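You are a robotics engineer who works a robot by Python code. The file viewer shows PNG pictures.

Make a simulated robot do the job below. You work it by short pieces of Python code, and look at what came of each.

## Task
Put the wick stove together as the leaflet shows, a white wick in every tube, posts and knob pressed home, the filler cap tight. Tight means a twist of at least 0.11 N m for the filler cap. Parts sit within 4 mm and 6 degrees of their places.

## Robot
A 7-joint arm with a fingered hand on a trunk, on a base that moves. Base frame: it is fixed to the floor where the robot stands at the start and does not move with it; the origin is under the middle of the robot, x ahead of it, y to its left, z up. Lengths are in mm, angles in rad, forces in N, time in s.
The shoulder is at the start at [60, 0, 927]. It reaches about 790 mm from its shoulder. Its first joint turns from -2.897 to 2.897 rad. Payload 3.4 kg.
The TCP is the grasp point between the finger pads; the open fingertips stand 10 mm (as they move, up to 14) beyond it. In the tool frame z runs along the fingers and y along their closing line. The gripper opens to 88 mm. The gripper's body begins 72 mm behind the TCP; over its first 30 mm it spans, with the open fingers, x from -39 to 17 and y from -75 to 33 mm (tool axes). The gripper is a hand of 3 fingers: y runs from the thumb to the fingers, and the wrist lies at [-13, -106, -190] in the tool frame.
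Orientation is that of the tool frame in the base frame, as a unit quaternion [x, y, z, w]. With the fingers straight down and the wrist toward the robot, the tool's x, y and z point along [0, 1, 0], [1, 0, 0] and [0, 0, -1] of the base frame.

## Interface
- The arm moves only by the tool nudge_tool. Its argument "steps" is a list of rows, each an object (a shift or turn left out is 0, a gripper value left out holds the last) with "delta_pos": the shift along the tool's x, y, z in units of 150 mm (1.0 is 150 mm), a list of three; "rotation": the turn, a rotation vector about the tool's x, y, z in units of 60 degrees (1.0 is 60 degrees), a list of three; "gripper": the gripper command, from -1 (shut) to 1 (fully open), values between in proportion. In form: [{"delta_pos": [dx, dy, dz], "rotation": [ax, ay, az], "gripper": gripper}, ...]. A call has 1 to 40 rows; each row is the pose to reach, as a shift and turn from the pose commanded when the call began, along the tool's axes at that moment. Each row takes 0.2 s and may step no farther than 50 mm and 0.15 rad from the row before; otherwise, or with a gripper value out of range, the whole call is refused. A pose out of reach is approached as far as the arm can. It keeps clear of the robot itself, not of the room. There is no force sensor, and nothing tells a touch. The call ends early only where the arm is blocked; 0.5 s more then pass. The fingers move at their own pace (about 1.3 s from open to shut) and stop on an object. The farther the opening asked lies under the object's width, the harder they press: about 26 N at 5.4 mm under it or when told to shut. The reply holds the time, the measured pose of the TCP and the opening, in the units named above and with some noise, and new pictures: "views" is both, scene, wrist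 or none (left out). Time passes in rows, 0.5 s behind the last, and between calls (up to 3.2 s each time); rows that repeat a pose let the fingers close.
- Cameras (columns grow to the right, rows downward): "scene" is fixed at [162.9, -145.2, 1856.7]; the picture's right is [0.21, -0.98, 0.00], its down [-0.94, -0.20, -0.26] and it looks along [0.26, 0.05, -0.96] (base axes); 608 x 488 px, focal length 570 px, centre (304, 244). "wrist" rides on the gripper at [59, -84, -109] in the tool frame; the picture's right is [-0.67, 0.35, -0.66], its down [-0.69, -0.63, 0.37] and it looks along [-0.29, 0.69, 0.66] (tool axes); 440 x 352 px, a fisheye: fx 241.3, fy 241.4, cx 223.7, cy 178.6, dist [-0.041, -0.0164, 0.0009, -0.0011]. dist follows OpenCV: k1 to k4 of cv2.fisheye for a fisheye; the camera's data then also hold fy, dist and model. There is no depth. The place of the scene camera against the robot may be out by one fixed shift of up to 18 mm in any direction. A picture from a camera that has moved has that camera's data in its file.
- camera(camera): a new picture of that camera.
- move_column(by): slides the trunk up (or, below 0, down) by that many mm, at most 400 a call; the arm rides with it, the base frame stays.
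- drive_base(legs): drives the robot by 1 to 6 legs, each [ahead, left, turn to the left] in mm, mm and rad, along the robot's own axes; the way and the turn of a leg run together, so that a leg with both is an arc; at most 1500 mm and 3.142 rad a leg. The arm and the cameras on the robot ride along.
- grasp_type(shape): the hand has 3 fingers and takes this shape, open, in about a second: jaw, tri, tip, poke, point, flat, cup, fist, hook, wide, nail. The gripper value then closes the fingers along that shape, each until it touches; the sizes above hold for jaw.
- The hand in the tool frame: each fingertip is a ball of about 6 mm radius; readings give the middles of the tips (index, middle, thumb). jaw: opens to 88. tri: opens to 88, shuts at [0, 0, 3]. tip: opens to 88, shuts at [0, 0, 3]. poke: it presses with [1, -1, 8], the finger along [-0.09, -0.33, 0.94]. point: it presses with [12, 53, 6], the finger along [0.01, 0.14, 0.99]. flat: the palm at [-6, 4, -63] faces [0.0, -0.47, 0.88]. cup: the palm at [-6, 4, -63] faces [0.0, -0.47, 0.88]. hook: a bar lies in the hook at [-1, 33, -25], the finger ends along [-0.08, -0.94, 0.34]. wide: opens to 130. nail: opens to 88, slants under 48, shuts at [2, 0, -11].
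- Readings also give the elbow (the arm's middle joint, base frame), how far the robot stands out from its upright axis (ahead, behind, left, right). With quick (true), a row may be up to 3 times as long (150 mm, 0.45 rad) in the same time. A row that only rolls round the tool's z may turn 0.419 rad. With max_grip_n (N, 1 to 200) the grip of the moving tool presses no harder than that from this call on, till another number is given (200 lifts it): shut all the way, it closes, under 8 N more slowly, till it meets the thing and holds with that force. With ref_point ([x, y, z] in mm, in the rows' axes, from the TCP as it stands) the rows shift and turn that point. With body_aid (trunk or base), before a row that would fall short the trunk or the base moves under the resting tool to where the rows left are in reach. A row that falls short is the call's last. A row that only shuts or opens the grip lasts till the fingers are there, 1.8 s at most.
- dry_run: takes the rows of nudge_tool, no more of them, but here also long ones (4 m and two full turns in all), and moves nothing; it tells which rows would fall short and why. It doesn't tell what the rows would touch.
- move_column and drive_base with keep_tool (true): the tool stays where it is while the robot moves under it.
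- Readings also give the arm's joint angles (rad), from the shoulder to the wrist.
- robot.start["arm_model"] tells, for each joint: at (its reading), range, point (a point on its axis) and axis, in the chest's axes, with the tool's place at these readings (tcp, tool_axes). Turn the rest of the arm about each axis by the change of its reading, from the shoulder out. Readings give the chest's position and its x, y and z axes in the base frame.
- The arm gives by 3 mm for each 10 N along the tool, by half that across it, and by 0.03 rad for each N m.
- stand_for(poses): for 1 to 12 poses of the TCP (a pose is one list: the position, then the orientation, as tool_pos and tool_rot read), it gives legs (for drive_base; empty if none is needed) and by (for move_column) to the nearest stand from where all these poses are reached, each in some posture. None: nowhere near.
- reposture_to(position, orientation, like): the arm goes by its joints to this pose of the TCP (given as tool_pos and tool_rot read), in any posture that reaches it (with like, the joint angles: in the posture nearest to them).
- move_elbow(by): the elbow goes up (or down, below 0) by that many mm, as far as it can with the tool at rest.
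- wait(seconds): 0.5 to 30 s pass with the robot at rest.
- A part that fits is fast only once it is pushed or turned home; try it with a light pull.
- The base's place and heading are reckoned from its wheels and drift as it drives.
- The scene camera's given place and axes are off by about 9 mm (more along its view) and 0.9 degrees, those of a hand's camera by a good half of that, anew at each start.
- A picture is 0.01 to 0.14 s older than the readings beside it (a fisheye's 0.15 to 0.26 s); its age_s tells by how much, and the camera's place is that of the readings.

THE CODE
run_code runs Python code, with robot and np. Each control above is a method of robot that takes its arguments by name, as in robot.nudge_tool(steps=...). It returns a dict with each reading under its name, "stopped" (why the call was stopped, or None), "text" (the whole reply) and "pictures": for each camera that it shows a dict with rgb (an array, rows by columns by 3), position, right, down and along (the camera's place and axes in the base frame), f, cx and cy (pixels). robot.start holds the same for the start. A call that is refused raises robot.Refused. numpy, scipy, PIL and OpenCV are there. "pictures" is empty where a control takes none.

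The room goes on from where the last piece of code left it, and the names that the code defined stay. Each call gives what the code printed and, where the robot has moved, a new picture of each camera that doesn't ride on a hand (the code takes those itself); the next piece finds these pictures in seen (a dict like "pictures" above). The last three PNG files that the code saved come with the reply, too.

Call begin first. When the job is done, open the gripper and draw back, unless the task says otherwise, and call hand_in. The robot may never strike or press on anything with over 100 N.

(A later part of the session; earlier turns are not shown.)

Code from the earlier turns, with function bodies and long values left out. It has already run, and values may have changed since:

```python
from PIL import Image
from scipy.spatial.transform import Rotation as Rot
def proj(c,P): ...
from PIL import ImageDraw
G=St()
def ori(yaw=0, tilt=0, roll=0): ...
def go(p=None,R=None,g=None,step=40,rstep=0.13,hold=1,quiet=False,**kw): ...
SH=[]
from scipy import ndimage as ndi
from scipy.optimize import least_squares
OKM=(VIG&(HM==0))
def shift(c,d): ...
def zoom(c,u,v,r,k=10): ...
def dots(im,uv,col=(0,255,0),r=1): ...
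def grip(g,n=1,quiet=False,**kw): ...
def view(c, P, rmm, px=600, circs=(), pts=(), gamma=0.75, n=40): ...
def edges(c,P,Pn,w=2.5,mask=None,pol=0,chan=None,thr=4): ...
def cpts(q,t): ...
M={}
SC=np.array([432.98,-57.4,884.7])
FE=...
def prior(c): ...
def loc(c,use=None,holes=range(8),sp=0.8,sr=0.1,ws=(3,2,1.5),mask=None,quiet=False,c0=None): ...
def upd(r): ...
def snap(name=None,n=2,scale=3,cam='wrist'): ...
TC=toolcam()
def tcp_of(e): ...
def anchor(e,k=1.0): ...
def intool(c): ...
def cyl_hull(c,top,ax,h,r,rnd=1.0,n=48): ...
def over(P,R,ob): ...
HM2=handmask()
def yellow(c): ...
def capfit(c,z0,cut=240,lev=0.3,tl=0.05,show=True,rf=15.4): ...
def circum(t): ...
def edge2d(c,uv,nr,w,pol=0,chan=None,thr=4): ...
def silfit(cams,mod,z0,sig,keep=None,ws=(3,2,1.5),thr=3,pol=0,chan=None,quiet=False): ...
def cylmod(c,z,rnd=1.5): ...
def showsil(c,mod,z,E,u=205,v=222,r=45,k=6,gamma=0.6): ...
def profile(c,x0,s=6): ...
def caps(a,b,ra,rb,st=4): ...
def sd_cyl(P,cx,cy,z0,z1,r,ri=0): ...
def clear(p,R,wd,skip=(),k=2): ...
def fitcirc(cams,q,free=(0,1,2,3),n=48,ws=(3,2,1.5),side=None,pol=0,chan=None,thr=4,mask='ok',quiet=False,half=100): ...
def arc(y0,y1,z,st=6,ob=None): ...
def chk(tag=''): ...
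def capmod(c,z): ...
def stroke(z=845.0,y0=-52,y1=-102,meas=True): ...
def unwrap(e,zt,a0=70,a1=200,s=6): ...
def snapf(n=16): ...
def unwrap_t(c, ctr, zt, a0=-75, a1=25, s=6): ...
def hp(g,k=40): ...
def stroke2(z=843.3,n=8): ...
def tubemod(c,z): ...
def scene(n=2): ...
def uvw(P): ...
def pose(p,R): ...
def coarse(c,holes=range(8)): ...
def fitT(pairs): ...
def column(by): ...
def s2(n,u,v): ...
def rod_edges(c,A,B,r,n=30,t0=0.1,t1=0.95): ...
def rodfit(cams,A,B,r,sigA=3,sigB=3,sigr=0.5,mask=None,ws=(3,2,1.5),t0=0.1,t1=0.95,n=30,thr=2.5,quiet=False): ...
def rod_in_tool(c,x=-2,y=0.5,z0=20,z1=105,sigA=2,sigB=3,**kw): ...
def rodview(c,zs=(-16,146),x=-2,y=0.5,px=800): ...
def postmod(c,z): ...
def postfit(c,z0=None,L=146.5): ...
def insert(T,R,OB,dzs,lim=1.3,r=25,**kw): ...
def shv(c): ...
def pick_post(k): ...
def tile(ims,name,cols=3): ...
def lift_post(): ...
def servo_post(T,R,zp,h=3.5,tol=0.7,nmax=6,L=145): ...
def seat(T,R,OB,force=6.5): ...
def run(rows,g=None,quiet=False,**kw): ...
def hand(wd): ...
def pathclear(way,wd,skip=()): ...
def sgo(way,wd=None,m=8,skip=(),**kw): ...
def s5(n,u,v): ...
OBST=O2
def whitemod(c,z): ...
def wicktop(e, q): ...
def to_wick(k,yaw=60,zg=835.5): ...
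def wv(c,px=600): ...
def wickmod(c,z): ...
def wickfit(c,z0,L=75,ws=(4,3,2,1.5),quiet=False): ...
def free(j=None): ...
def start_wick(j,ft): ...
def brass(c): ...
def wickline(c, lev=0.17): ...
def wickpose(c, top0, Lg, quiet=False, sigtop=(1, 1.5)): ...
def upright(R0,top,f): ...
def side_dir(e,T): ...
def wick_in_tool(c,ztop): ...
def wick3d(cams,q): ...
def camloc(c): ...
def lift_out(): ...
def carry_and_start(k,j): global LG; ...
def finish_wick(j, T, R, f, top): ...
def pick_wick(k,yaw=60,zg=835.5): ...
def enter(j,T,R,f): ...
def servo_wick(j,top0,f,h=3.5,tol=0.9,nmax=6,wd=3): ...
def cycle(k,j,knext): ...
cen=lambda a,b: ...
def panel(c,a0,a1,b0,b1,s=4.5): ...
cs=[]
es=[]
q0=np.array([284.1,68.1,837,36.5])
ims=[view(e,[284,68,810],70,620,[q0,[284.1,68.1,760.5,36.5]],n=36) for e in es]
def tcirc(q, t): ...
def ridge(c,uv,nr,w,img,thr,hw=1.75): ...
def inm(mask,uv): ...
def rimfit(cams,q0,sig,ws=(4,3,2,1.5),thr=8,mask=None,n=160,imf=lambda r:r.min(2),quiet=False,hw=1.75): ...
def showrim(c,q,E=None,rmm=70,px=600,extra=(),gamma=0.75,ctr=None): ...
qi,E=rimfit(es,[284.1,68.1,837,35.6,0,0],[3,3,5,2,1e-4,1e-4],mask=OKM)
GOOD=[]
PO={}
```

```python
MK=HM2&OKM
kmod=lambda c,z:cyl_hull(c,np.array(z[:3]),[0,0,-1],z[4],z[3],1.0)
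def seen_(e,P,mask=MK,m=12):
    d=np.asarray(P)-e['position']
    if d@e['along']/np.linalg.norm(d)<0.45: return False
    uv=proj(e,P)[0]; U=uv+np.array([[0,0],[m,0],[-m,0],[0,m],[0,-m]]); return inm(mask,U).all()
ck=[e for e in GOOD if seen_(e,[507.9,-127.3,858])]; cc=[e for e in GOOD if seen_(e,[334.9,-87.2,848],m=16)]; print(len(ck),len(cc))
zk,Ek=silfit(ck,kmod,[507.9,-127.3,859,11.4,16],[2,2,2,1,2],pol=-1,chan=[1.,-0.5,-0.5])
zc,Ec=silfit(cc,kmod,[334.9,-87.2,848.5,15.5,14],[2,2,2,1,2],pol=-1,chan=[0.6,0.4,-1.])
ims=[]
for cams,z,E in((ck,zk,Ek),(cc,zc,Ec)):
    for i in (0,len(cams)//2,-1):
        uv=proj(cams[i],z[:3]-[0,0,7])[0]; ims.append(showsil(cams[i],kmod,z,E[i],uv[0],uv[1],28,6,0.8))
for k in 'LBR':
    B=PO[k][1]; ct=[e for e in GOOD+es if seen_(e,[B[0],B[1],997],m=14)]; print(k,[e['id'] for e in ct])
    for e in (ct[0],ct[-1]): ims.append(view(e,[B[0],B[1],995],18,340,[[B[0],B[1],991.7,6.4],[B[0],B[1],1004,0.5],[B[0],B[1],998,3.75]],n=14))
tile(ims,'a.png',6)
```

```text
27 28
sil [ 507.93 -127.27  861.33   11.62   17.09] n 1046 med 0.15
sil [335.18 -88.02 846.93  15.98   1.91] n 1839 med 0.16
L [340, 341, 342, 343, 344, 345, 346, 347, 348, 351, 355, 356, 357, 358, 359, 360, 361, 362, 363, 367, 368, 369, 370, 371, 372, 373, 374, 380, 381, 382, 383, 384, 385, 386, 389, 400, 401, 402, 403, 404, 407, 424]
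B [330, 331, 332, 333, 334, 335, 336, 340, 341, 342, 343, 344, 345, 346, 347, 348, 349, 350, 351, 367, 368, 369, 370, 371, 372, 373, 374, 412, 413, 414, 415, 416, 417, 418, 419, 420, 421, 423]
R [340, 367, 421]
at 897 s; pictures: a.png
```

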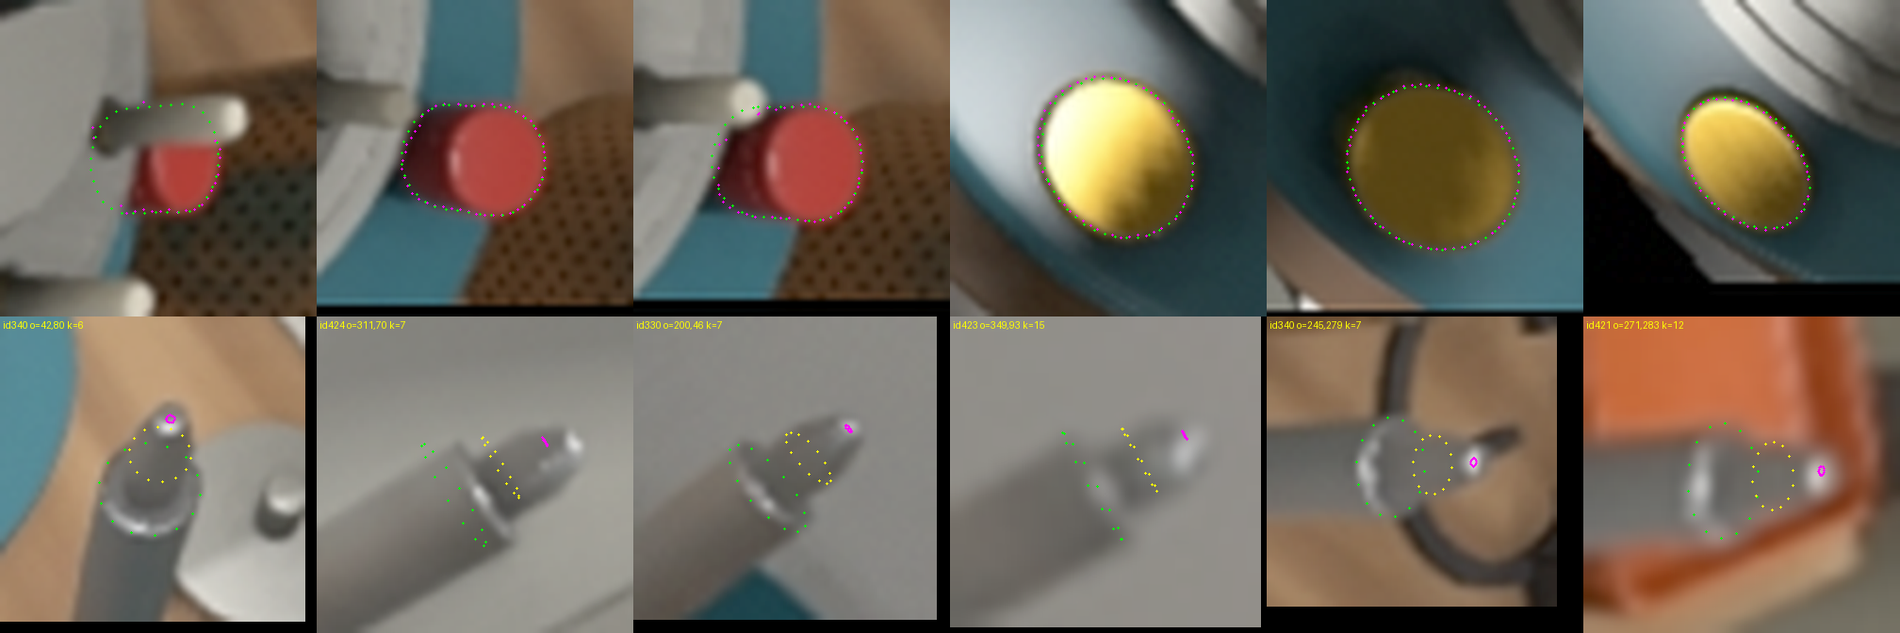

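```python
M['capt']=np.array([zc[0],zc[1],846.2,15.9]); M['knobt']=np.array([zk[0],zk[1],860.6,11.5])
FE2=dict(FE); 
for k in ('sockL','sockB','sockR'): FE2.pop(k)
FE2['capt']=(None,-1,[0.6,0.4,-1.],0,28); FE2['knobt']=('far',-1,[1.,-0.5,-0.5],90,14)
OCC=[]   # upright cylinders (x,y,z0,z1,r) that hide things
def hidden(o,P,occ):
    h=np.zeros(len(P),bool); s=np.linspace(0.02,0.97,60)[None,:,None]; X=o+(P-o)[:,None]*s
    for x,y,z0,z1,r in occ: h|=((np.hypot(X[...,0]-x,X[...,1]-y)<r)&(X[...,2]>z0)&(X[...,2]<z1)).any(1)
    return h
def loc2(c,use=None,posts='LBR',sp=1.5,sr=0.25,ws=(4,3,2,1.5),mask=None,quiet=False,c0=None,occ=None,extra=(),show=False):
    c0=c0 or prior(c); d=np.zeros(6); mask=(OKM if c['rd']['width']>50 else HM2) if mask is None else mask; occ=OCC if occ is None else occ
    for w_ in ws:
        cc=shift(c0,d); o=cc['position']; D=[]; nm=[]
        fr=lambda P:((P-o)@cc['along']/np.linalg.norm(P-o,axis=1))>0.35
        for k in (FE2 if use is None else use):
            side,pol,chan,half,n=FE2[k]; q=M[k]; t=np.linspace(0,2*np.pi,n,endpoint=False)
            if side:
                a=np.arctan2(o[1]-q[1],o[0]-q[0])+(np.pi if side=='far' else 0); t=a+np.radians(np.linspace(-half,half,n))
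            P=cpts(q,t); ok,e,nr,_=edges(cc,P,(cpts(q,t+0.01),cpts(q+[0,0,0,0.5],t)),w_,mask,pol,chan,4)
            oc=list(occ)+([(SC[0],SC[1],864,885,70)] if k in('tank','capt','knobt') else [])
            ok&=fr(P)&~hidden(o,P,oc)
            if ok.sum()>=4: D.append((P[ok],e[ok],nr[ok])); nm.append((k,int(ok.sum())))
        for k in posts:
            A,B,r=PO[k]; t=np.linspace(0,0.99,24)[:,None]; P=A+(B-A)*t; ax=(B-A)/np.linalg.norm(B-A); s=np.cross(ax,P-o); s/=np.linalg.norm(s,axis=1)[:,None]; P2=np.r_[P+r*s,P-r*s]
            uv,nr=rod_edges(cc,A,B,r,24,0,0.99); ok,e=edge2d(cc,uv,nr,w_,thr=3); ok&=inm(mask,uv)&fr(P2)&~hidden(o,P2,list(occ)+[(SC[0],SC[1],864,885,70)])
            if ok.sum()>=4: D.append((P2[ok],e[ok],nr[ok])); nm.append((k,int(ok.sum())))
        if not D: return c0
        P=np.concatenate([x[0] for x in D]); E=np.concatenate([x[1] for x in D]); N=np.concatenate([x[2] for x in D])
        def res(z):
            e=shift(c0,z); r=((proj(e,P)-E)*N).sum(1)/0.5; r=np.sign(r)*np.sqrt(np.log1p((r/0.7)**2))*0.7
            ex=[(proj(e,X)[0]-np.asarray(uv))/0.3 for X,uv in extra]
            return np.concatenate([r,*ex,z[:3]/sp,z[3:]/np.radians(sr)])
        s=least_squares(res,d,x_scale=[1,1,1,.005,.005,.005]); d=s.x
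    e=shift(c0,d); e['d']=d; e['E']=E; e['P']=P
    C=np.linalg.inv(s.jac.T@s.jac)
    if not quiet: print('loc2',c.get('id'),d[:3],np.degrees(d[3:]),nm,'med',np.median(abs(((proj(e,P)-E)*N).sum(1))).round(2),'sd',np.sqrt(np.diag(C)[:3]))
    return e
def showloc(e,k=2,circs=()):
    im=Image.fromarray((255*(e['rgb']/255)**0.8).astype(np.uint8)).resize((440*k,352*k),Image.LANCZOS); f=lambda uv:(uv+0.5)*k-0.5
    if 'E' in e: dots(im,f(e['E']),(255,0,255),1); dots(im,f(proj(e,e['P'])),(0,255,0),1)
    t=np.linspace(0,2*np.pi,50)
    for kk in 'LBR': dots(im,f(proj(e,[[*PO[kk][1][:2],1004]])),(255,0,0),1)
    for q in circs: dots(im,f(proj(e,tcirc(np.r_[q,0,0][:6],t))),(255,255,0),1)
    return im
es=[loc2(c,occ=[(283,68,760,838,37)],ws=(6,4,3,2,1.5)) for c in cs]
for c in SH[420:422]: loc2(c)
qi,E=rimfit(es,[283.3,68.1,837,35.6,0,0],[3,3,5,2,1e-4,1e-4],mask=OKM)
for e in es: rimfit([e],qi,[3,3,3,1e-3,1e-4,1e-4],mask=OKM)
tile([showloc(e,2,[qi]) for e in es[1:]],'a.png',2)
```

```text
loc2 422 [ 0.16  0.67 -0.08] [ 0.02 -0.01 -0.08] [('s1', 5), ('s2', 5), ('s3', 11), ('tank', 7), ('capt', 28), ('R', 19)] med 0.2 sd [1.07 1.   1.15]
loc2 423 [-1.12  1.19 -0.68] [ 0.09  0.03 -0.03] [('s3', 6), ('tank', 8), ('capt', 28), ('B', 30)] med 0.19 sd [0.67 0.92 1.  ]
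loc2 424 [-1.05  2.15  1.95] [-0.16 -0.23  0.08] [('s1', 22), ('s2', 22), ('s3', 18), ('L', 23), ('B', 46), ('R', 16)] med 0.22 sd [0.3  0.46 0.91]
loc2 420 [-1.05  1.2  -0.56] [-0.1   0.08 -0.05] [('boss', 30), ('s1', 40), ('s2', 40), ('s3', 38), ('tank', 31), ('capt', 28), ('knobt', 6), ('B', 48), ('R', 4)] med 0.11 sd [0.55 0.47 0.34]
loc2 421 [0.23 0.28 0.18] [-0.05  0.04  0.07] [('boss', 26), ('s1', 24), ('s2', 18), ('s3', 39), ('tank', 23), ('capt', 28), ('knobt', 14), ('L', 48), ('B', 47), ('R', 47)] med 0.13 sd [0.36 0.45 0.5 ]
rim [283.68  68.68 833.35  36.41] [ 0. -0.] n [93, 100, 58] med 0.32
rim [283.71  68.3  833.81  36.41] [ 0. -0.] n [96] med 0.17
rim [282.52  69.07 834.62  36.41] [ 0. -0.] n [115] med 0.26
rim [283.1   69.36 838.93  36.41] [ 0. -0.] n [107] med 0.28
at 897 s; pictures: a.png
```

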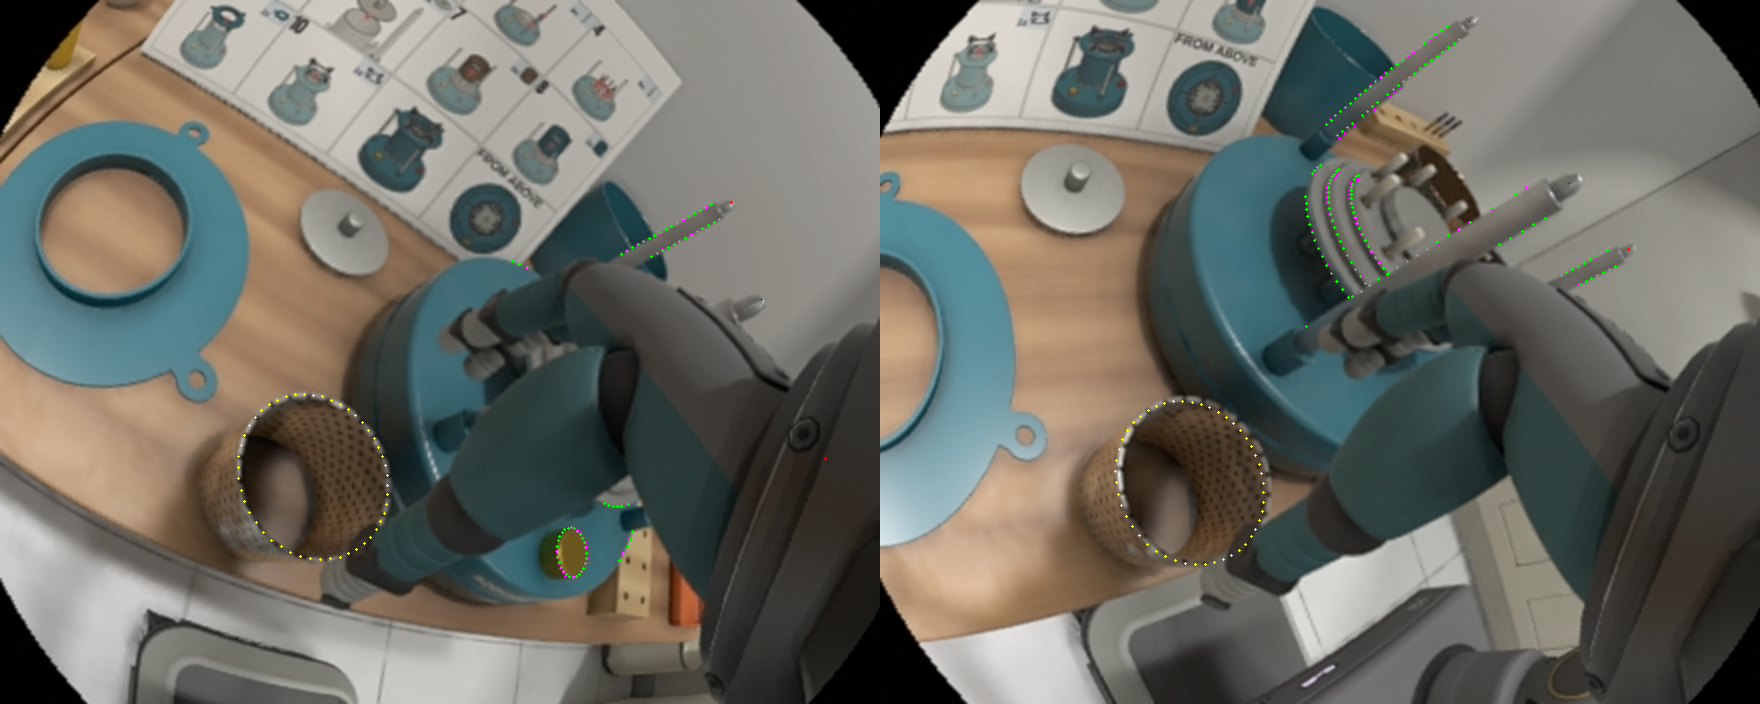

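```python
for c in cs:
    a,Ra=tcp_of(prior(c)); print(c['id'],a-c['cmd'][0],np.degrees((Ra*c['cmd'][1].inv()).as_rotvec()))
c=snap(n=3); a,Ra=tcp_of(prior(c)); print(a-G.p, np.abs(c['rgb'].astype(float)-cs[2]['rgb']).mean())
e0=prior(c); e1=loc2(c,use=['tank'],ws=(6,4,3,2,1.5))
for e in (e0,e1): rimfit([e],[283.3,68.1,837,35.8,0,0],[3,3,3,1e-3,1e-4,1e-4],mask=OKM)
cir=[M[k] for k in('boss','s1','s2','s3')]
tile([view(e0,[*SC[:2],900],110,900,cir+[[*PO[k][1][:2],991.7,6.4] for k in 'LBR'],n=50),showloc(e0,2,[M['lid'],M['plate'],M['tank']])],'a.png',2)
```

```text
422 [-0.5  -0.69  1.42] [-0.19  0.17 -0.14]
423 [-0.09 -0.96  1.34] [-0.12  0.05 -0.06]
424 [ 0.82 -0.66  1.45] [-0.14 -0.15 -0.3 ]
[ 0.82 -0.66  1.45] 7.038309228650138
loc2 425 [-0.87  2.05 -0.07] [-0.01  0.11  0.1 ] [('tank', 5), ('L', 27), ('B', 46), ('R', 17)] med 0.18 sd [0.29 0.45 1.14]
rim [282.68  69.22 839.55  35.8 ] [-0. -0.] n [106] med 0.28
rim [281.66  71.23 839.28  35.8 ] [-0. -0.] n [106] med 0.29
at 897 s; pictures: a.png
```

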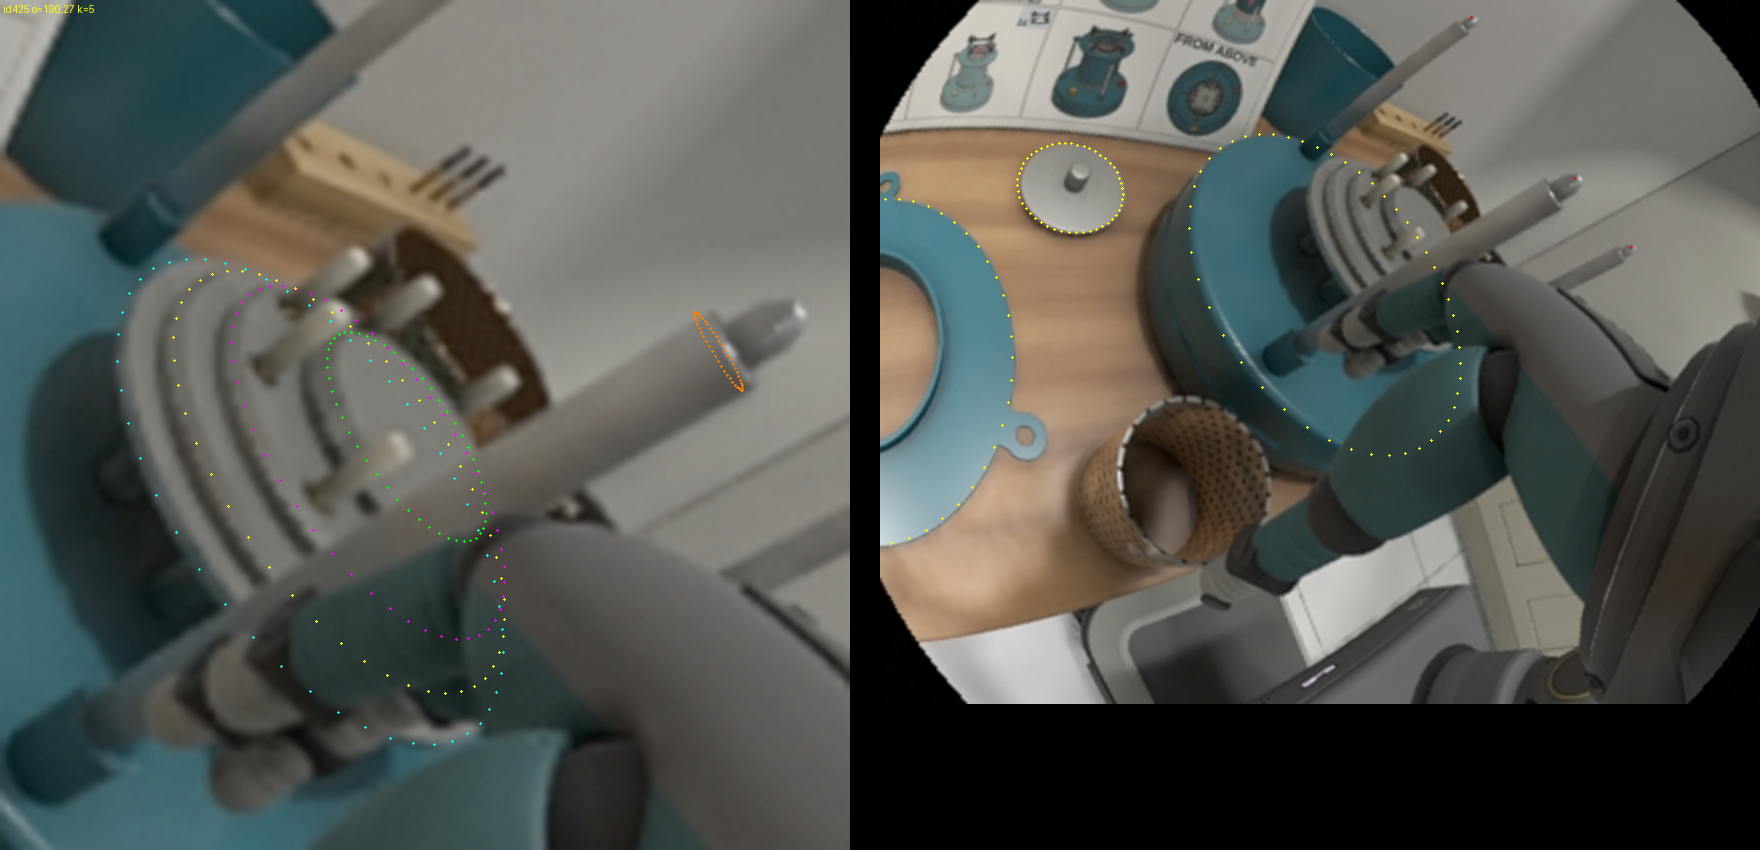

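```python
OBST['inner']=(283.0,68.6,760,838,36.7,34.7)
GS=np.array([-1.5,0,0]); R=ori(25); tg=over([283.0,68.6,0],R,GS)
print(clear(tg+[0,0,820],R,88,(),4))
sgo([(tg+[0,0,890],R),(tg+[0,0,858],R)],hold=3,quiet=True,m=4,step=20)
c=snap(n=3); ct=intool(c)
def tool_q(P,r,p=None,R=None):
    p=G.p if p is None else p; R=G.R if R is None else R
    a=R.inv().apply([0,0,-1]); return np.r_[R.inv().apply(np.asarray(P)-p),r,a[0]/a[2],a[1]/a[2]]
q0=tool_q([283,68.6,837.5],35.8); q,E=rimfit([ct],q0,[3,3,3,1e-3,1e-3,1e-3],mask=OKM); print(q0,G.p+G.R.apply(q[:3]))
q2,_=rimfit([ct],q,[3,3,3,1e-3,.05,.05],mask=OKM)
showrim(ct,q,E[0],70,800).save('a.png'); print(G.last['joint angles'])
```

```text
[(2.5, 'thumb', 'inner'), (7.4, 'fing', 'inner'), (34.1, 'palm', 'postL'), (35.7, 'fing', 'tank')]
rim [-1.03 -1.68 20.55 35.8 ] [0.   0.01] n [86] med 0.46
[-1.5 -0.  20.5 35.8  0.   0. ] [281.28  68.31 837.45]
rim [-1.58  0.33 23.84 35.8 ] [2.37 4.03] n [96] med 0.32
[-1.923, 1.543, -2.128, 2.093, 1.477, 1.426, -0.353]
at 900 s; pictures: scene, a.png
```

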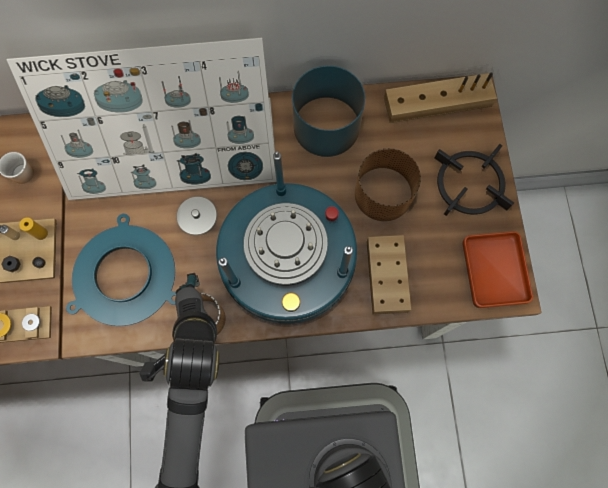

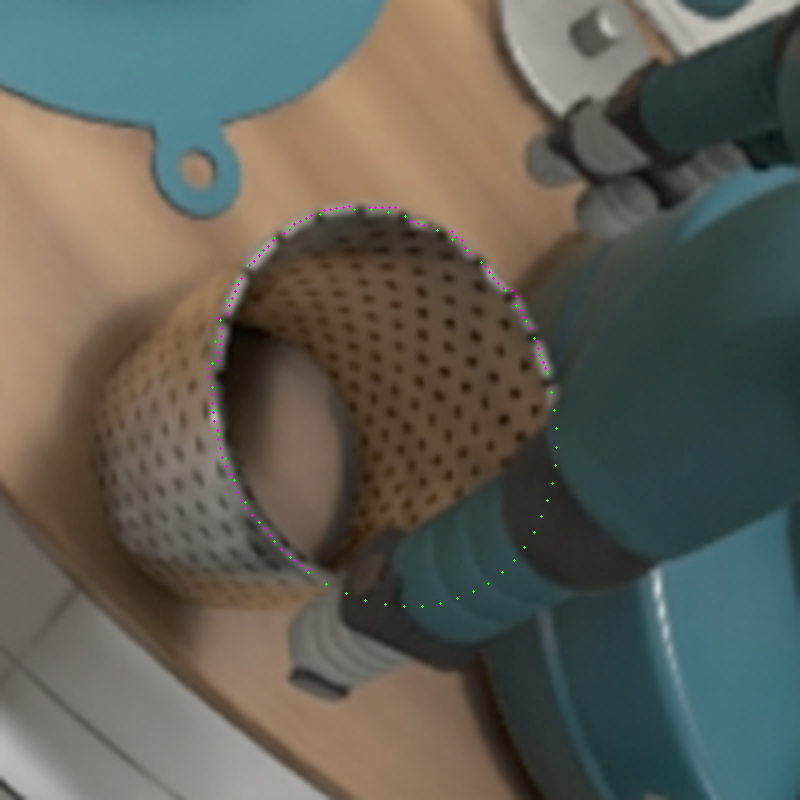

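```python
go(G.p+G.R.apply([0.3,-1.2,0])+[0,0,-35],step=10,hold=3,quiet=True)
c=snap(n=2); ct=intool(c); q,E=rimfit([ct],[-1.3,-0.5,-14.5,35.8,0,0],[3,3,3,1e-3,1e-3,1e-3],mask=OKM); im0=showrim(ct,q,E[0],70,700,ctr=q[:3]+[0,0,30])
grip(-1,n=3,max_grip_n=12)
c=snap(n=2); ct=intool(c); q,E=rimfit([ct],q,[3,3,3,1e-3,1e-3,1e-3],mask=OKM&HM2); 
tile([im0,showrim(ct,q,E[0],70,700,ctr=q[:3]+[0,0,30],extra=[[q[0],q[1],G.p[2]-760,36.7]])],'a.png',2)
```

```text
rim [ -1.23  -5.15 -20.04  35.8 ] [0.   0.01] n [51] med 0.27
w 70.9 tips [[5.9, 44.4, 4.5], [-9.3, 42.1, 2.7], [1.5, -39.3, 3.3]] err [ 0.23 -0.06  0.72]
rim [ -1.47  -4.69 -19.7   35.8 ] [0.   0.01] n [28] med 0.29
at 903 s; pictures: scene, a.png
```

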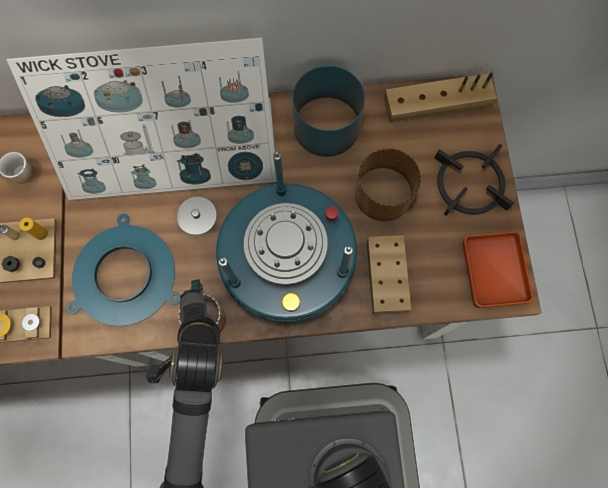

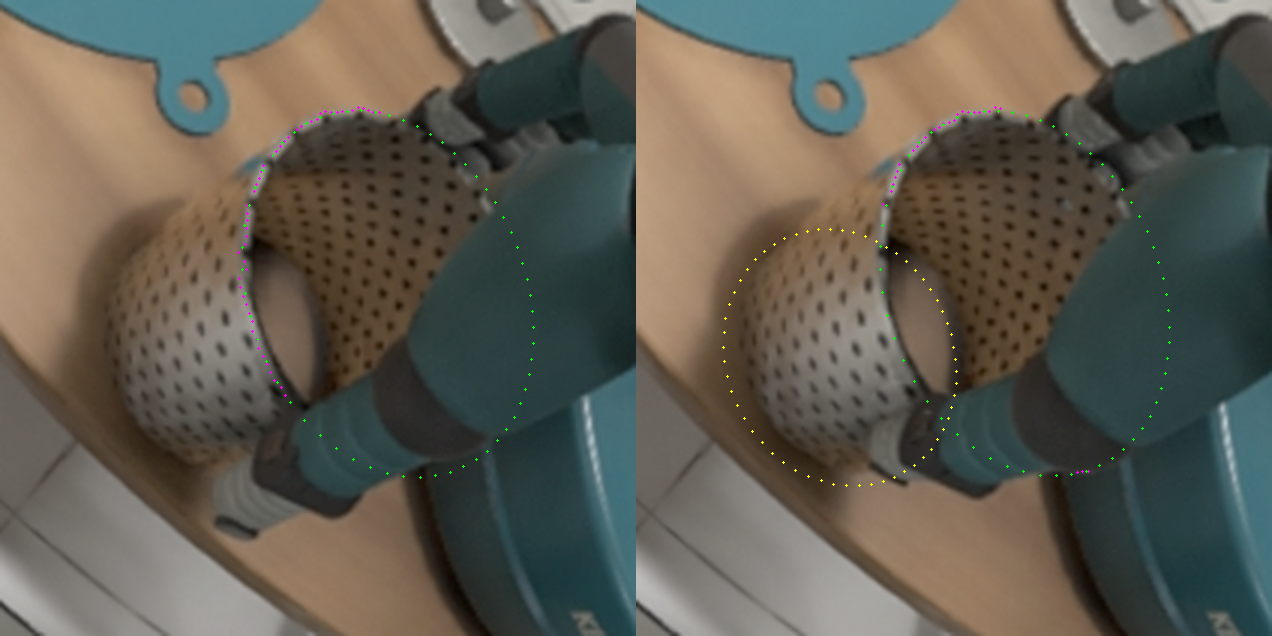

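```python
OBST.pop('inner'); ZG=G.p[2]; cA=snap(n=4)
go(G.p+[0,0,20],step=7,hold=0,quiet=True); go(G.p+[0,0,130],step=20,hold=3,quiet=True); cB=snap(n=4); print(G.last['fingertips'],G.w)
def showtube(c,z,h,r,k=5,box=(90,130,300,330),gamma=0.75,E=None):
    u0,v0,u1,v1=box; im=Image.fromarray((255*(c['rgb'][v0:v1,u0:u1]/255)**gamma).astype(np.uint8)).resize(((u1-u0)*k,(v1-v0)*k),Image.LANCZOS); f=lambda uv:(uv-[u0,v0]+0.5)*k-0.5
    t=np.linspace(0,2*np.pi,70); ax=np.array([z[3],z[4],1.]); ax/=np.linalg.norm(ax)
    for P,rr,col in((z[:3],r,(0,255,0)),(z[:3]+h*ax,r,(255,255,0)),(z[:3]+h*ax,r-2,(0,255,255))): dots(im,f(proj(c,tcirc(np.r_[P,rr,z[3:5]],t))),col,1)
    if E is not None: dots(im,f(E),(255,0,255),1)
    return im
z=np.array([-1.5,1.5,-14.5,0,0]); tile([showtube(intool(c),z,77.5,36.3,4) for c in(cA,cB)],'a.png',2)
```

```text
[[6.5, 45.3, 4.5], [-9.3, 42.2, 2.6], [0.4, -38.7, 3.7]] 71.7
at 906 s; pictures: scene, a.png
```

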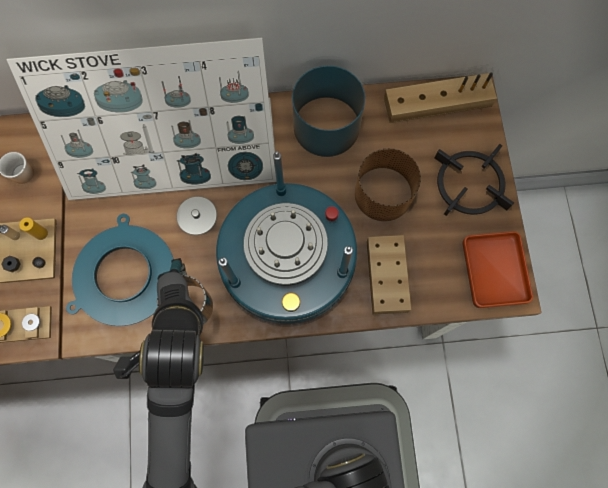

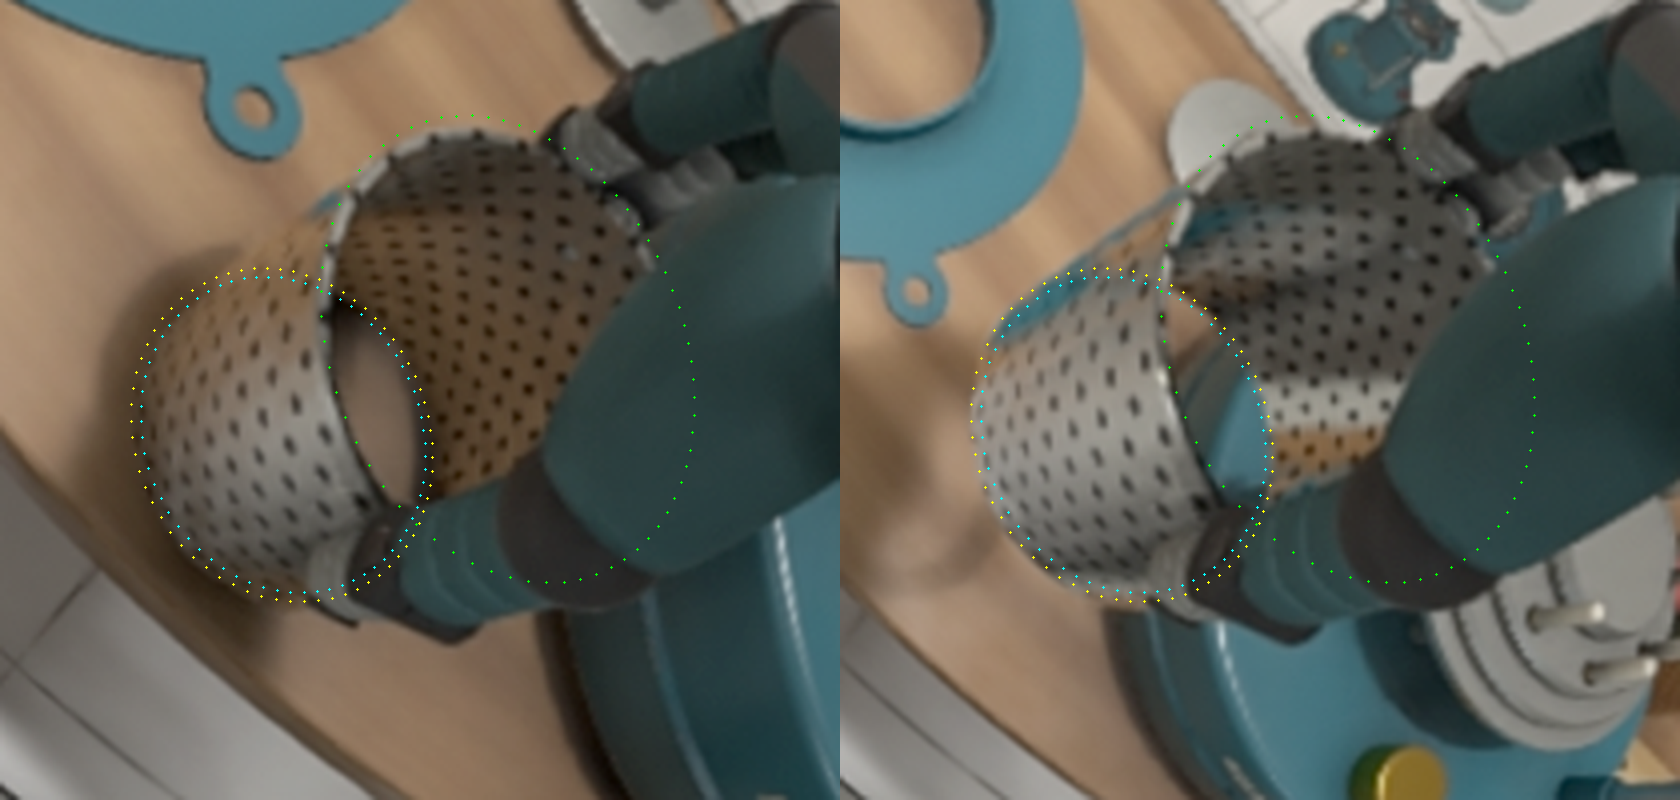

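```python
cs=[cA,cB]; R=ori(15)
sgo([(G.p*[1,1,0]+[0,0,1088],G.R)],hold=2,quiet=True,step=25); cs.append(snap(n=2))
ob=np.array([-1.5,0.5,63]); 
sgo([(over([*SC[:2],1025],R,ob),R)],hold=2,quiet=True,step=25); cs.append(snap(n=3))
sgo([(over([*SC[:2],935],R,ob),R)],hold=3,quiet=True,step=20); cs.append(snap(n=3))
print(G.last['fingertips'],G.w,G.last['joint angles'])
def polymask(pts):
    m=Image.new('L',(440,352),0); ImageDraw.Draw(m).polygon([tuple(p) for p in pts],fill=1); return np.array(m)>0
Mi=polymask([(90,130),(222,130),(222,170),(240,182),(250,198),(222,238),(222,248),(185,252),(165,262),(163,300),(90,330)])
def tubefit(cams,z0,h,r,wall,mask,sig=(2,2,2,.03,.03,.7,1.5),ws=(3,2,1.5),thr=5,feats=('to','ti','bo','bi','side'),quiet=False):
    # z: rim centre (3), axis slopes (2), dr, dh   (tool frame, axis toward +z)
    z0=np.r_[z0,0,0][:7].astype(float); z=z0.copy(); sig=np.array(sig,float); o=TC['position']
    def curves(z):
        ax=np.array([z[3],z[4],1.]); ax/=np.linalg.norm(ax); R_=r+z[5]; H=h+z[6]; a0=np.arctan2(o[1]-z0[1],o[0]-z0[0]); al=np.arccos(min(0.99,r/np.hypot(*(o[:2]-z0[:2])))); out={}
        far=a0+np.linspace(al+0.15,2*np.pi-al-0.15,70); near=a0+np.linspace(-al+0.05,al-0.05,50)
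        C=lambda s,rr,t:tcirc(np.r_[z[:3]+s*ax,rr,z[3:5]],t)
        out['to']=(C(0,R_,far),C(0,R_,far+0.01)); out['ti']=(C(0,R_-wall,near),C(0,R_-wall,near+0.01)); out['bo']=(C(H,R_,near),C(H,R_,near+0.01)); out['bi']=(C(H,R_-wall,far),C(H,R_-wall,far+0.01))
        s=np.linspace(0.05,0.95,25)[:,None]*H*ax; P=np.r_[C(0,R_,np.array([a0+al]))+s,C(0,R_,np.array([a0-al]))+s]; out['side']=(P,P+ax)
        return out
    for w_ in ws:
        cv=curves(z); D=[]; ax=np.array([z[3],z[4],1.]); ax/=np.linalg.norm(ax)
        for c in cams:
            for k in feats:
                P,P2=cv[k]; uv=proj(TC,P); tg=proj(TC,P2)-uv; tg/=np.linalg.norm(tg,axis=1)[:,None]; nr=np.c_[tg[:,1],-tg[:,0]]
                ok,e=edge2d(c,uv,nr,w_,thr=thr); ok&=inm(mask,uv)
                if k=='bi':
                    X=o+(P-o)*(((z[:3]-o)@ax)/((P-o)@ax))[:,None]; ok&=np.linalg.norm(X-z[:3],axis=1)<r-wall-3
                D.append((k,ok,e,nr))
        def rr(z):
            cv={k:proj(TC,v[0]) for k,v in curves(z).items()}; return np.concatenate([((cv[k]-e)*nr).sum(1)[ok] for k,ok,e,nr in D])
        def res(z):
            x=rr(z); return np.r_[np.sign(x)*np.sqrt(np.log1p((x/0.4)**2))*0.8/np.sqrt(len(cams)),(z-z0)/sig]
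        s=least_squares(res,z,x_scale=sig); z=s.x
    ax=np.array([z[3],z[4],1.]); ax/=np.linalg.norm(ax); bot=z[:3]+(h+z[6])*ax
    if not quiet: print('tube top',z[:3],'tilt',np.degrees(z[3:5]),'r',round(r+z[5],2),'h',round(h+z[6],2),'bot',bot,{k:sum(d[1].sum() for d in D if d[0]==k) for k in feats},'med',np.median(abs(rr(z))).round(2))
    return z,bot,np.concatenate([e[ok] for k,ok,e,nr in D])
z,bot,E=tubefit(cs[1:],[-1.5,0,-14.5,0,0],77.5,36.2,2,Mi,ws=(4,3,2,1.5))
for c in cs: tubefit([c],z,77.5,36.2,2,Mi)
tile([showtube(intool(c),z,77.5+z[6],36.2+z[5],4,E=E if i else None) for i,c in enumerate(cs[3:])],'a.png',2)
```

```text
[[4.9, 45.7, 2.8], [-10.5, 40.5, 3.2], [-0.5, -38.9, 3.2]] 72.1 [-1.491, 0.785, -2.053, 1.573, 0.972, 1.304, -0.391]
tube top [ -2.42  -1.01 -13.52] tilt [0.23 1.38] r 36.74 h 75.57 bot [-2.12  0.82 62.03] {'to': np.int64(49), 'ti': np.int64(114), 'bo': np.int64(166), 'bi': np.int64(93), 'side': np.int64(83)} med 0.35
tube top [ -2.93  -0.62 -13.42] tilt [-1.34  1.36] r 36.99 h 74.35 bot [-4.67  1.14 60.89] {'to': np.int64(8), 'ti': np.int64(27), 'bo': np.int64(37), 'bi': np.int64(12), 'side': np.int64(17)} med 0.47
tube top [ -2.6   -0.62 -12.54] tilt [0.51 1.07] r 36.83 h 74.08 bot [-1.94  0.76 61.52] {'to': np.int64(11), 'ti': np.int64(26), 'bo': np.int64(45), 'bi': np.int64(21), 'side': np.int64(25)} med 0.21
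tube top [ -2.34  -0.64 -12.4 ] tilt [1.71 1.84] r 36.42 h 75.21 bot [-0.1   1.77 62.74] {'to': np.int64(14), 'ti': np.int64(29), 'bo': np.int64(47), 'bi': np.int64(28), 'side': np.int64(24)} med 0.28
tube top [ -2.63  -0.37 -13.32] tilt [0.44 0.74] r 36.8 h 74.66 bot [-2.06  0.59 61.33] {'to': np.int64(12), 'ti': np.int64(28), 'bo': np.int64(45), 'bi': np.int64(26), 'side': np.int64(22)} med 0.18
tube top [ -2.57  -0.27 -13.08] tilt [0.18 0.57] r 36.76 h 74.59 bot [-2.33  0.48 61.5 ] {'to': np.int64(13), 'ti': np.int64(27), 'bo': np.int64(43), 'bi': np.int64(24), 'side': np.int64(21)} med 0.19
at 911 s; pictures: scene, a.png
```

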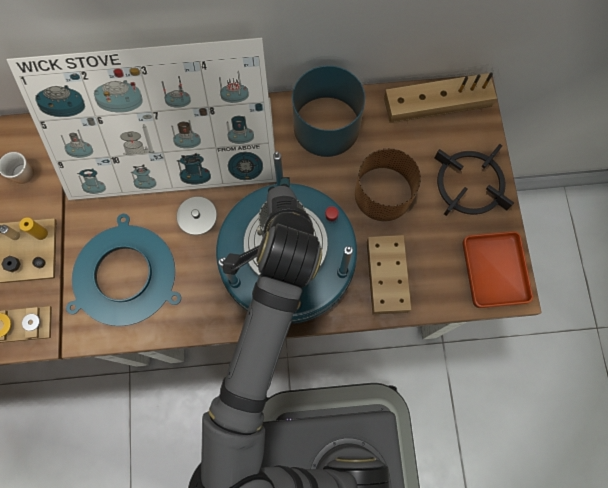

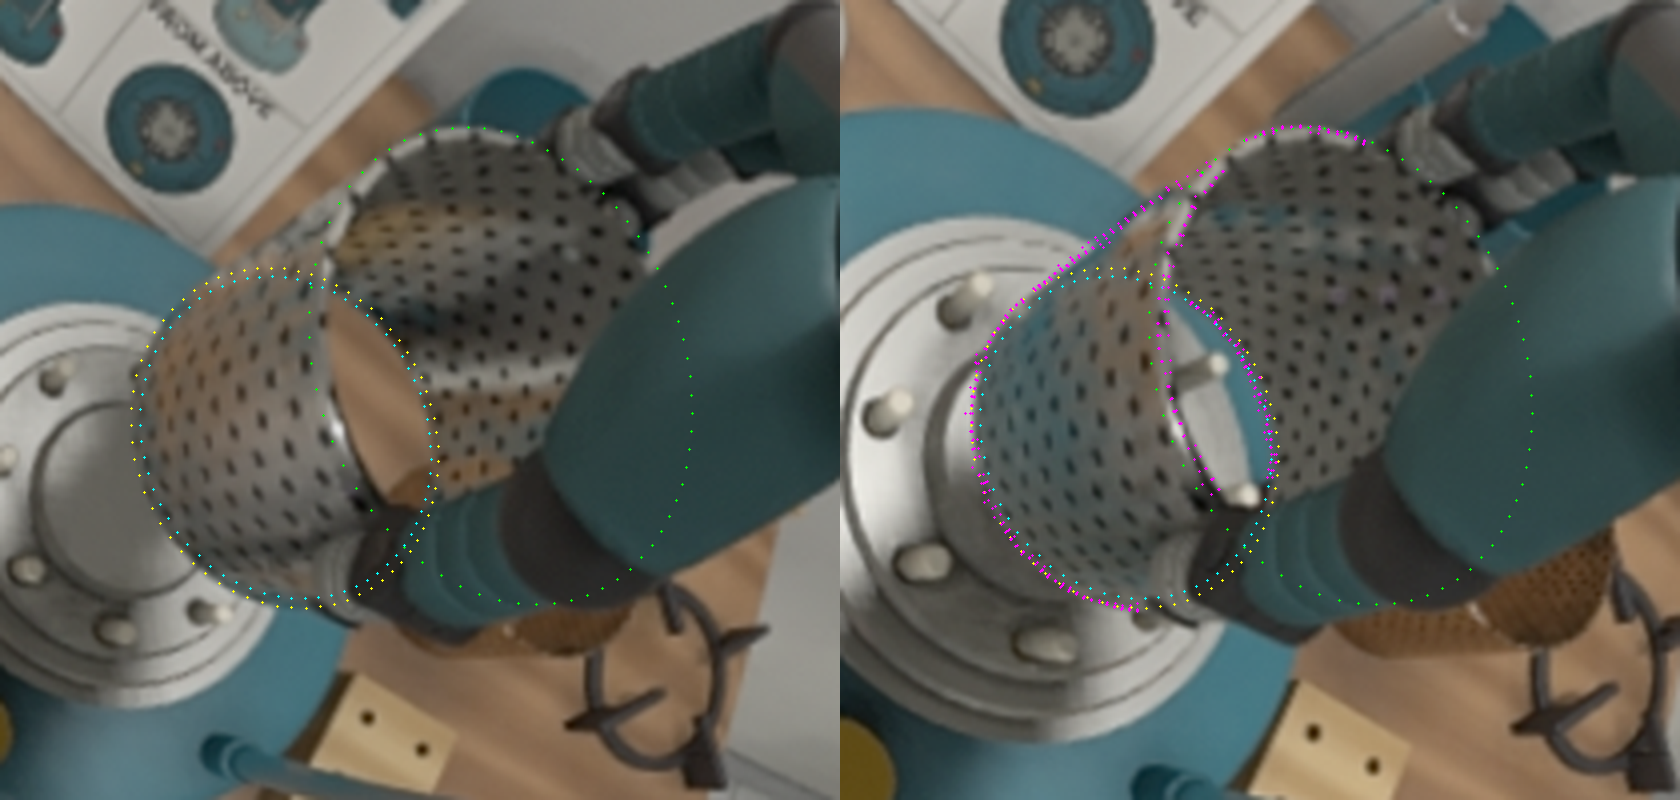

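```python
ob=np.array([-2.5,1.1,62.5]); ax=np.array([0.005,0.012,1]); ax/=np.linalg.norm(ax)
def level(R,ax):
    a=R.apply(ax); v=np.cross(a,[0,0,-1]); return Rot.from_rotvec(v/np.linalg.norm(v)*np.arcsin(np.linalg.norm(v)))*R
def maskwith(P,base,grow=3):
    from scipy.spatial import ConvexHull
    uv=proj(TC,P); H=ConvexHull(uv); return base&~ndi.binary_dilation(polymask(uv[H.vertices]),iterations=grow)
tt=np.linspace(0,2*np.pi,60); MS=maskwith(np.r_[tcirc(np.r_[ob,37.2,0,0],tt),tcirc(np.r_[ob-[0,0,76],37.2,0,0],tt)],OKM&HM2)
R=level(ori(15),ax)
def step_to(P,R,ob,mask,step=6,anch=True,hold=3,**kw):
    go(over(P,R,ob),R,step=step,hold=hold,quiet=True); c=snap(n=3); e=loc2(c,mask=mask,quiet=True,**kw); a,Ra=tcp_of(e)
    print('err vis',a+Ra.apply(ob)-P,'read',G.mp+G.mR.apply(ob)-P,'rot',np.degrees((Ra*R.inv()).as_rotvec()),'w',G.w)
    if anch: G.p,G.R=a,Ra
    return c,e
c=cs[-1]; e=loc2(c,mask=MS); anchor(e)
ims=[]
for zz in (916,900,899):
    c,e=step_to(np.r_[SC[:2],zz],R,ob,MS); ims.append(view(e,[*SC[:2],895],60,620,[[*SC[:2],895.5,31.3],[*SC[:2],zz,36.9]],n=50))
tile(ims,'a.png',3)
```

```text
loc2 433 [-0.37  0.24 -0.34] [-0.05 -0.02  0.02] [('boss', 7), ('s1', 25), ('s2', 26), ('s3', 37), ('tank', 15), ('capt', 28), ('L', 44), ('B', 14), ('R', 39)] med 0.13 sd [0.27 0.46 0.36]
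anchor [-1.14  1.21  0.91] [ 0.04 -0.07 -0.06]
err vis [ 0.48 -0.9  -0.55] read [ 1.37 -1.9  -0.97] rot [-0.18  0.12 -0.11] w 72.1
err vis [0.09 0.11 0.06] read [ 0.77 -0.37  0.71] rot [ 0.2   0.13 -0.11] w 72.1
err vis [-0.95  0.39 -0.01] read [-0.01 -0.66  0.11] rot [ 0.19  0.1  -0.13] w 72.2
at 915 s; pictures: scene, a.png
```

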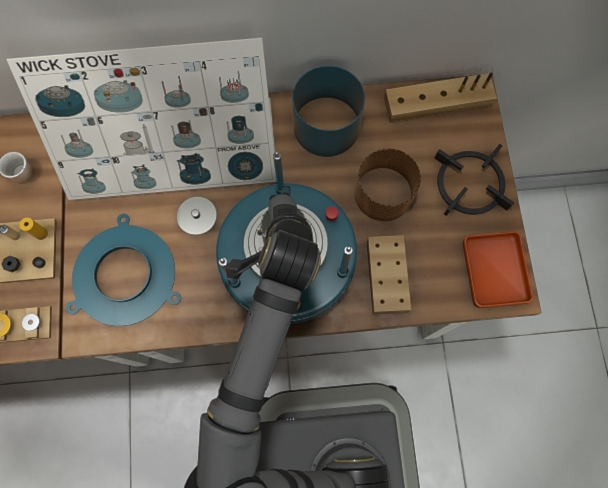

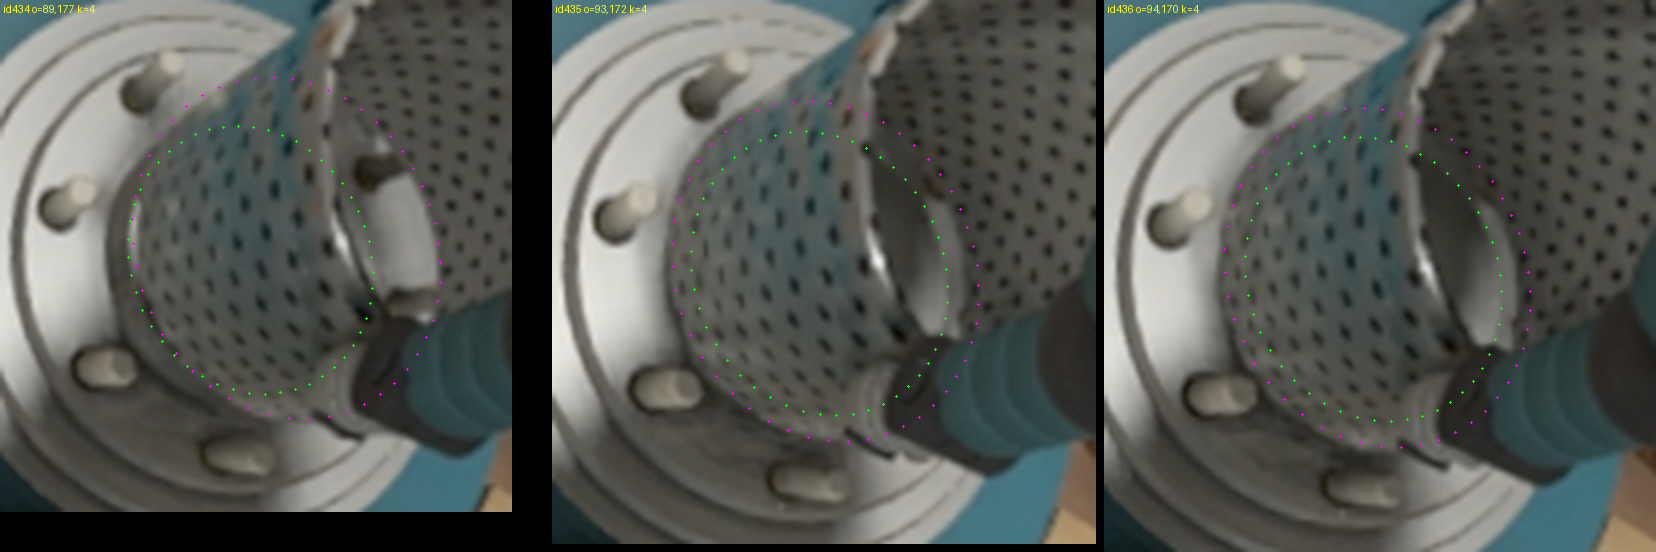

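```python
ims=[]
for zz in (893,889,886,884):
    c,e=step_to(np.r_[SC[:2],zz]+[-0.4,0.2,0],R,ob,MS,step=3,anch=False); z_,bot,E=tubefit([c],z,77.5,36.2,2,Mi,feats=('to','ti','side'),sig=(2,2,2,.03,.03,.01,.01))
    ims.append(view(e,[*SC[:2],895],60,480,[[*SC[:2],885.3,36.9],[*SC[:2],960.3,36.9]],n=50))
    if tcp_of(e)[0][2]-G.p[2]>1.6: break
tile(ims,'a.png',4)
```

```text
err vis [-0.08 -0.32 -0.09] read [ 1.8  -0.63 -0.35] rot [-0.36 -0.05  0.36] w 72.2
tube top [ -2.53  -1.64 -14.22] tilt [0.93 0.81] r 36.74 h 75.57 bot [-1.31 -0.58 61.34] {'to': np.int64(14), 'ti': np.int64(28), 'side': np.int64(24)} med 0.21
err vis [ 0.51 -0.26 -0.04] read [ 0.61 -1.24  0.15] rot [-0.37 -0.08  0.36] w 72.2
tube top [ -2.54  -1.59 -14.25] tilt [0.92 1.03] r 36.74 h 75.57 bot [-1.32 -0.23 61.3 ] {'to': np.int64(13), 'ti': np.int64(29), 'side': np.int64(23)} med 0.24
err vis [ 0.04 -0.29  0.9 ] read [ 0.39 -1.12  1.05] rot [-0.34 -0.15  0.38] w 72.2
tube top [ -2.53  -1.77 -14.52] tilt [0.62 1.4 ] r 36.74 h 75.57 bot [-1.71  0.08 61.03] {'to': np.int64(14), 'ti': np.int64(29), 'side': np.int64(24)} med 0.26
err vis [ 0.22 -0.25  2.34] read [ 0.37 -2.32  2.85] rot [-0.3  -0.29  0.37] w 72.2
tube top [ -2.32  -1.98 -14.88] tilt [0.55 1.44] r 36.74 h 75.57 bot [-1.59 -0.08 60.67] {'to': np.int64(14), 'ti': np.int64(30), 'side': np.int64(25)} med 0.24
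at 919 s; pictures: scene, a.png
```

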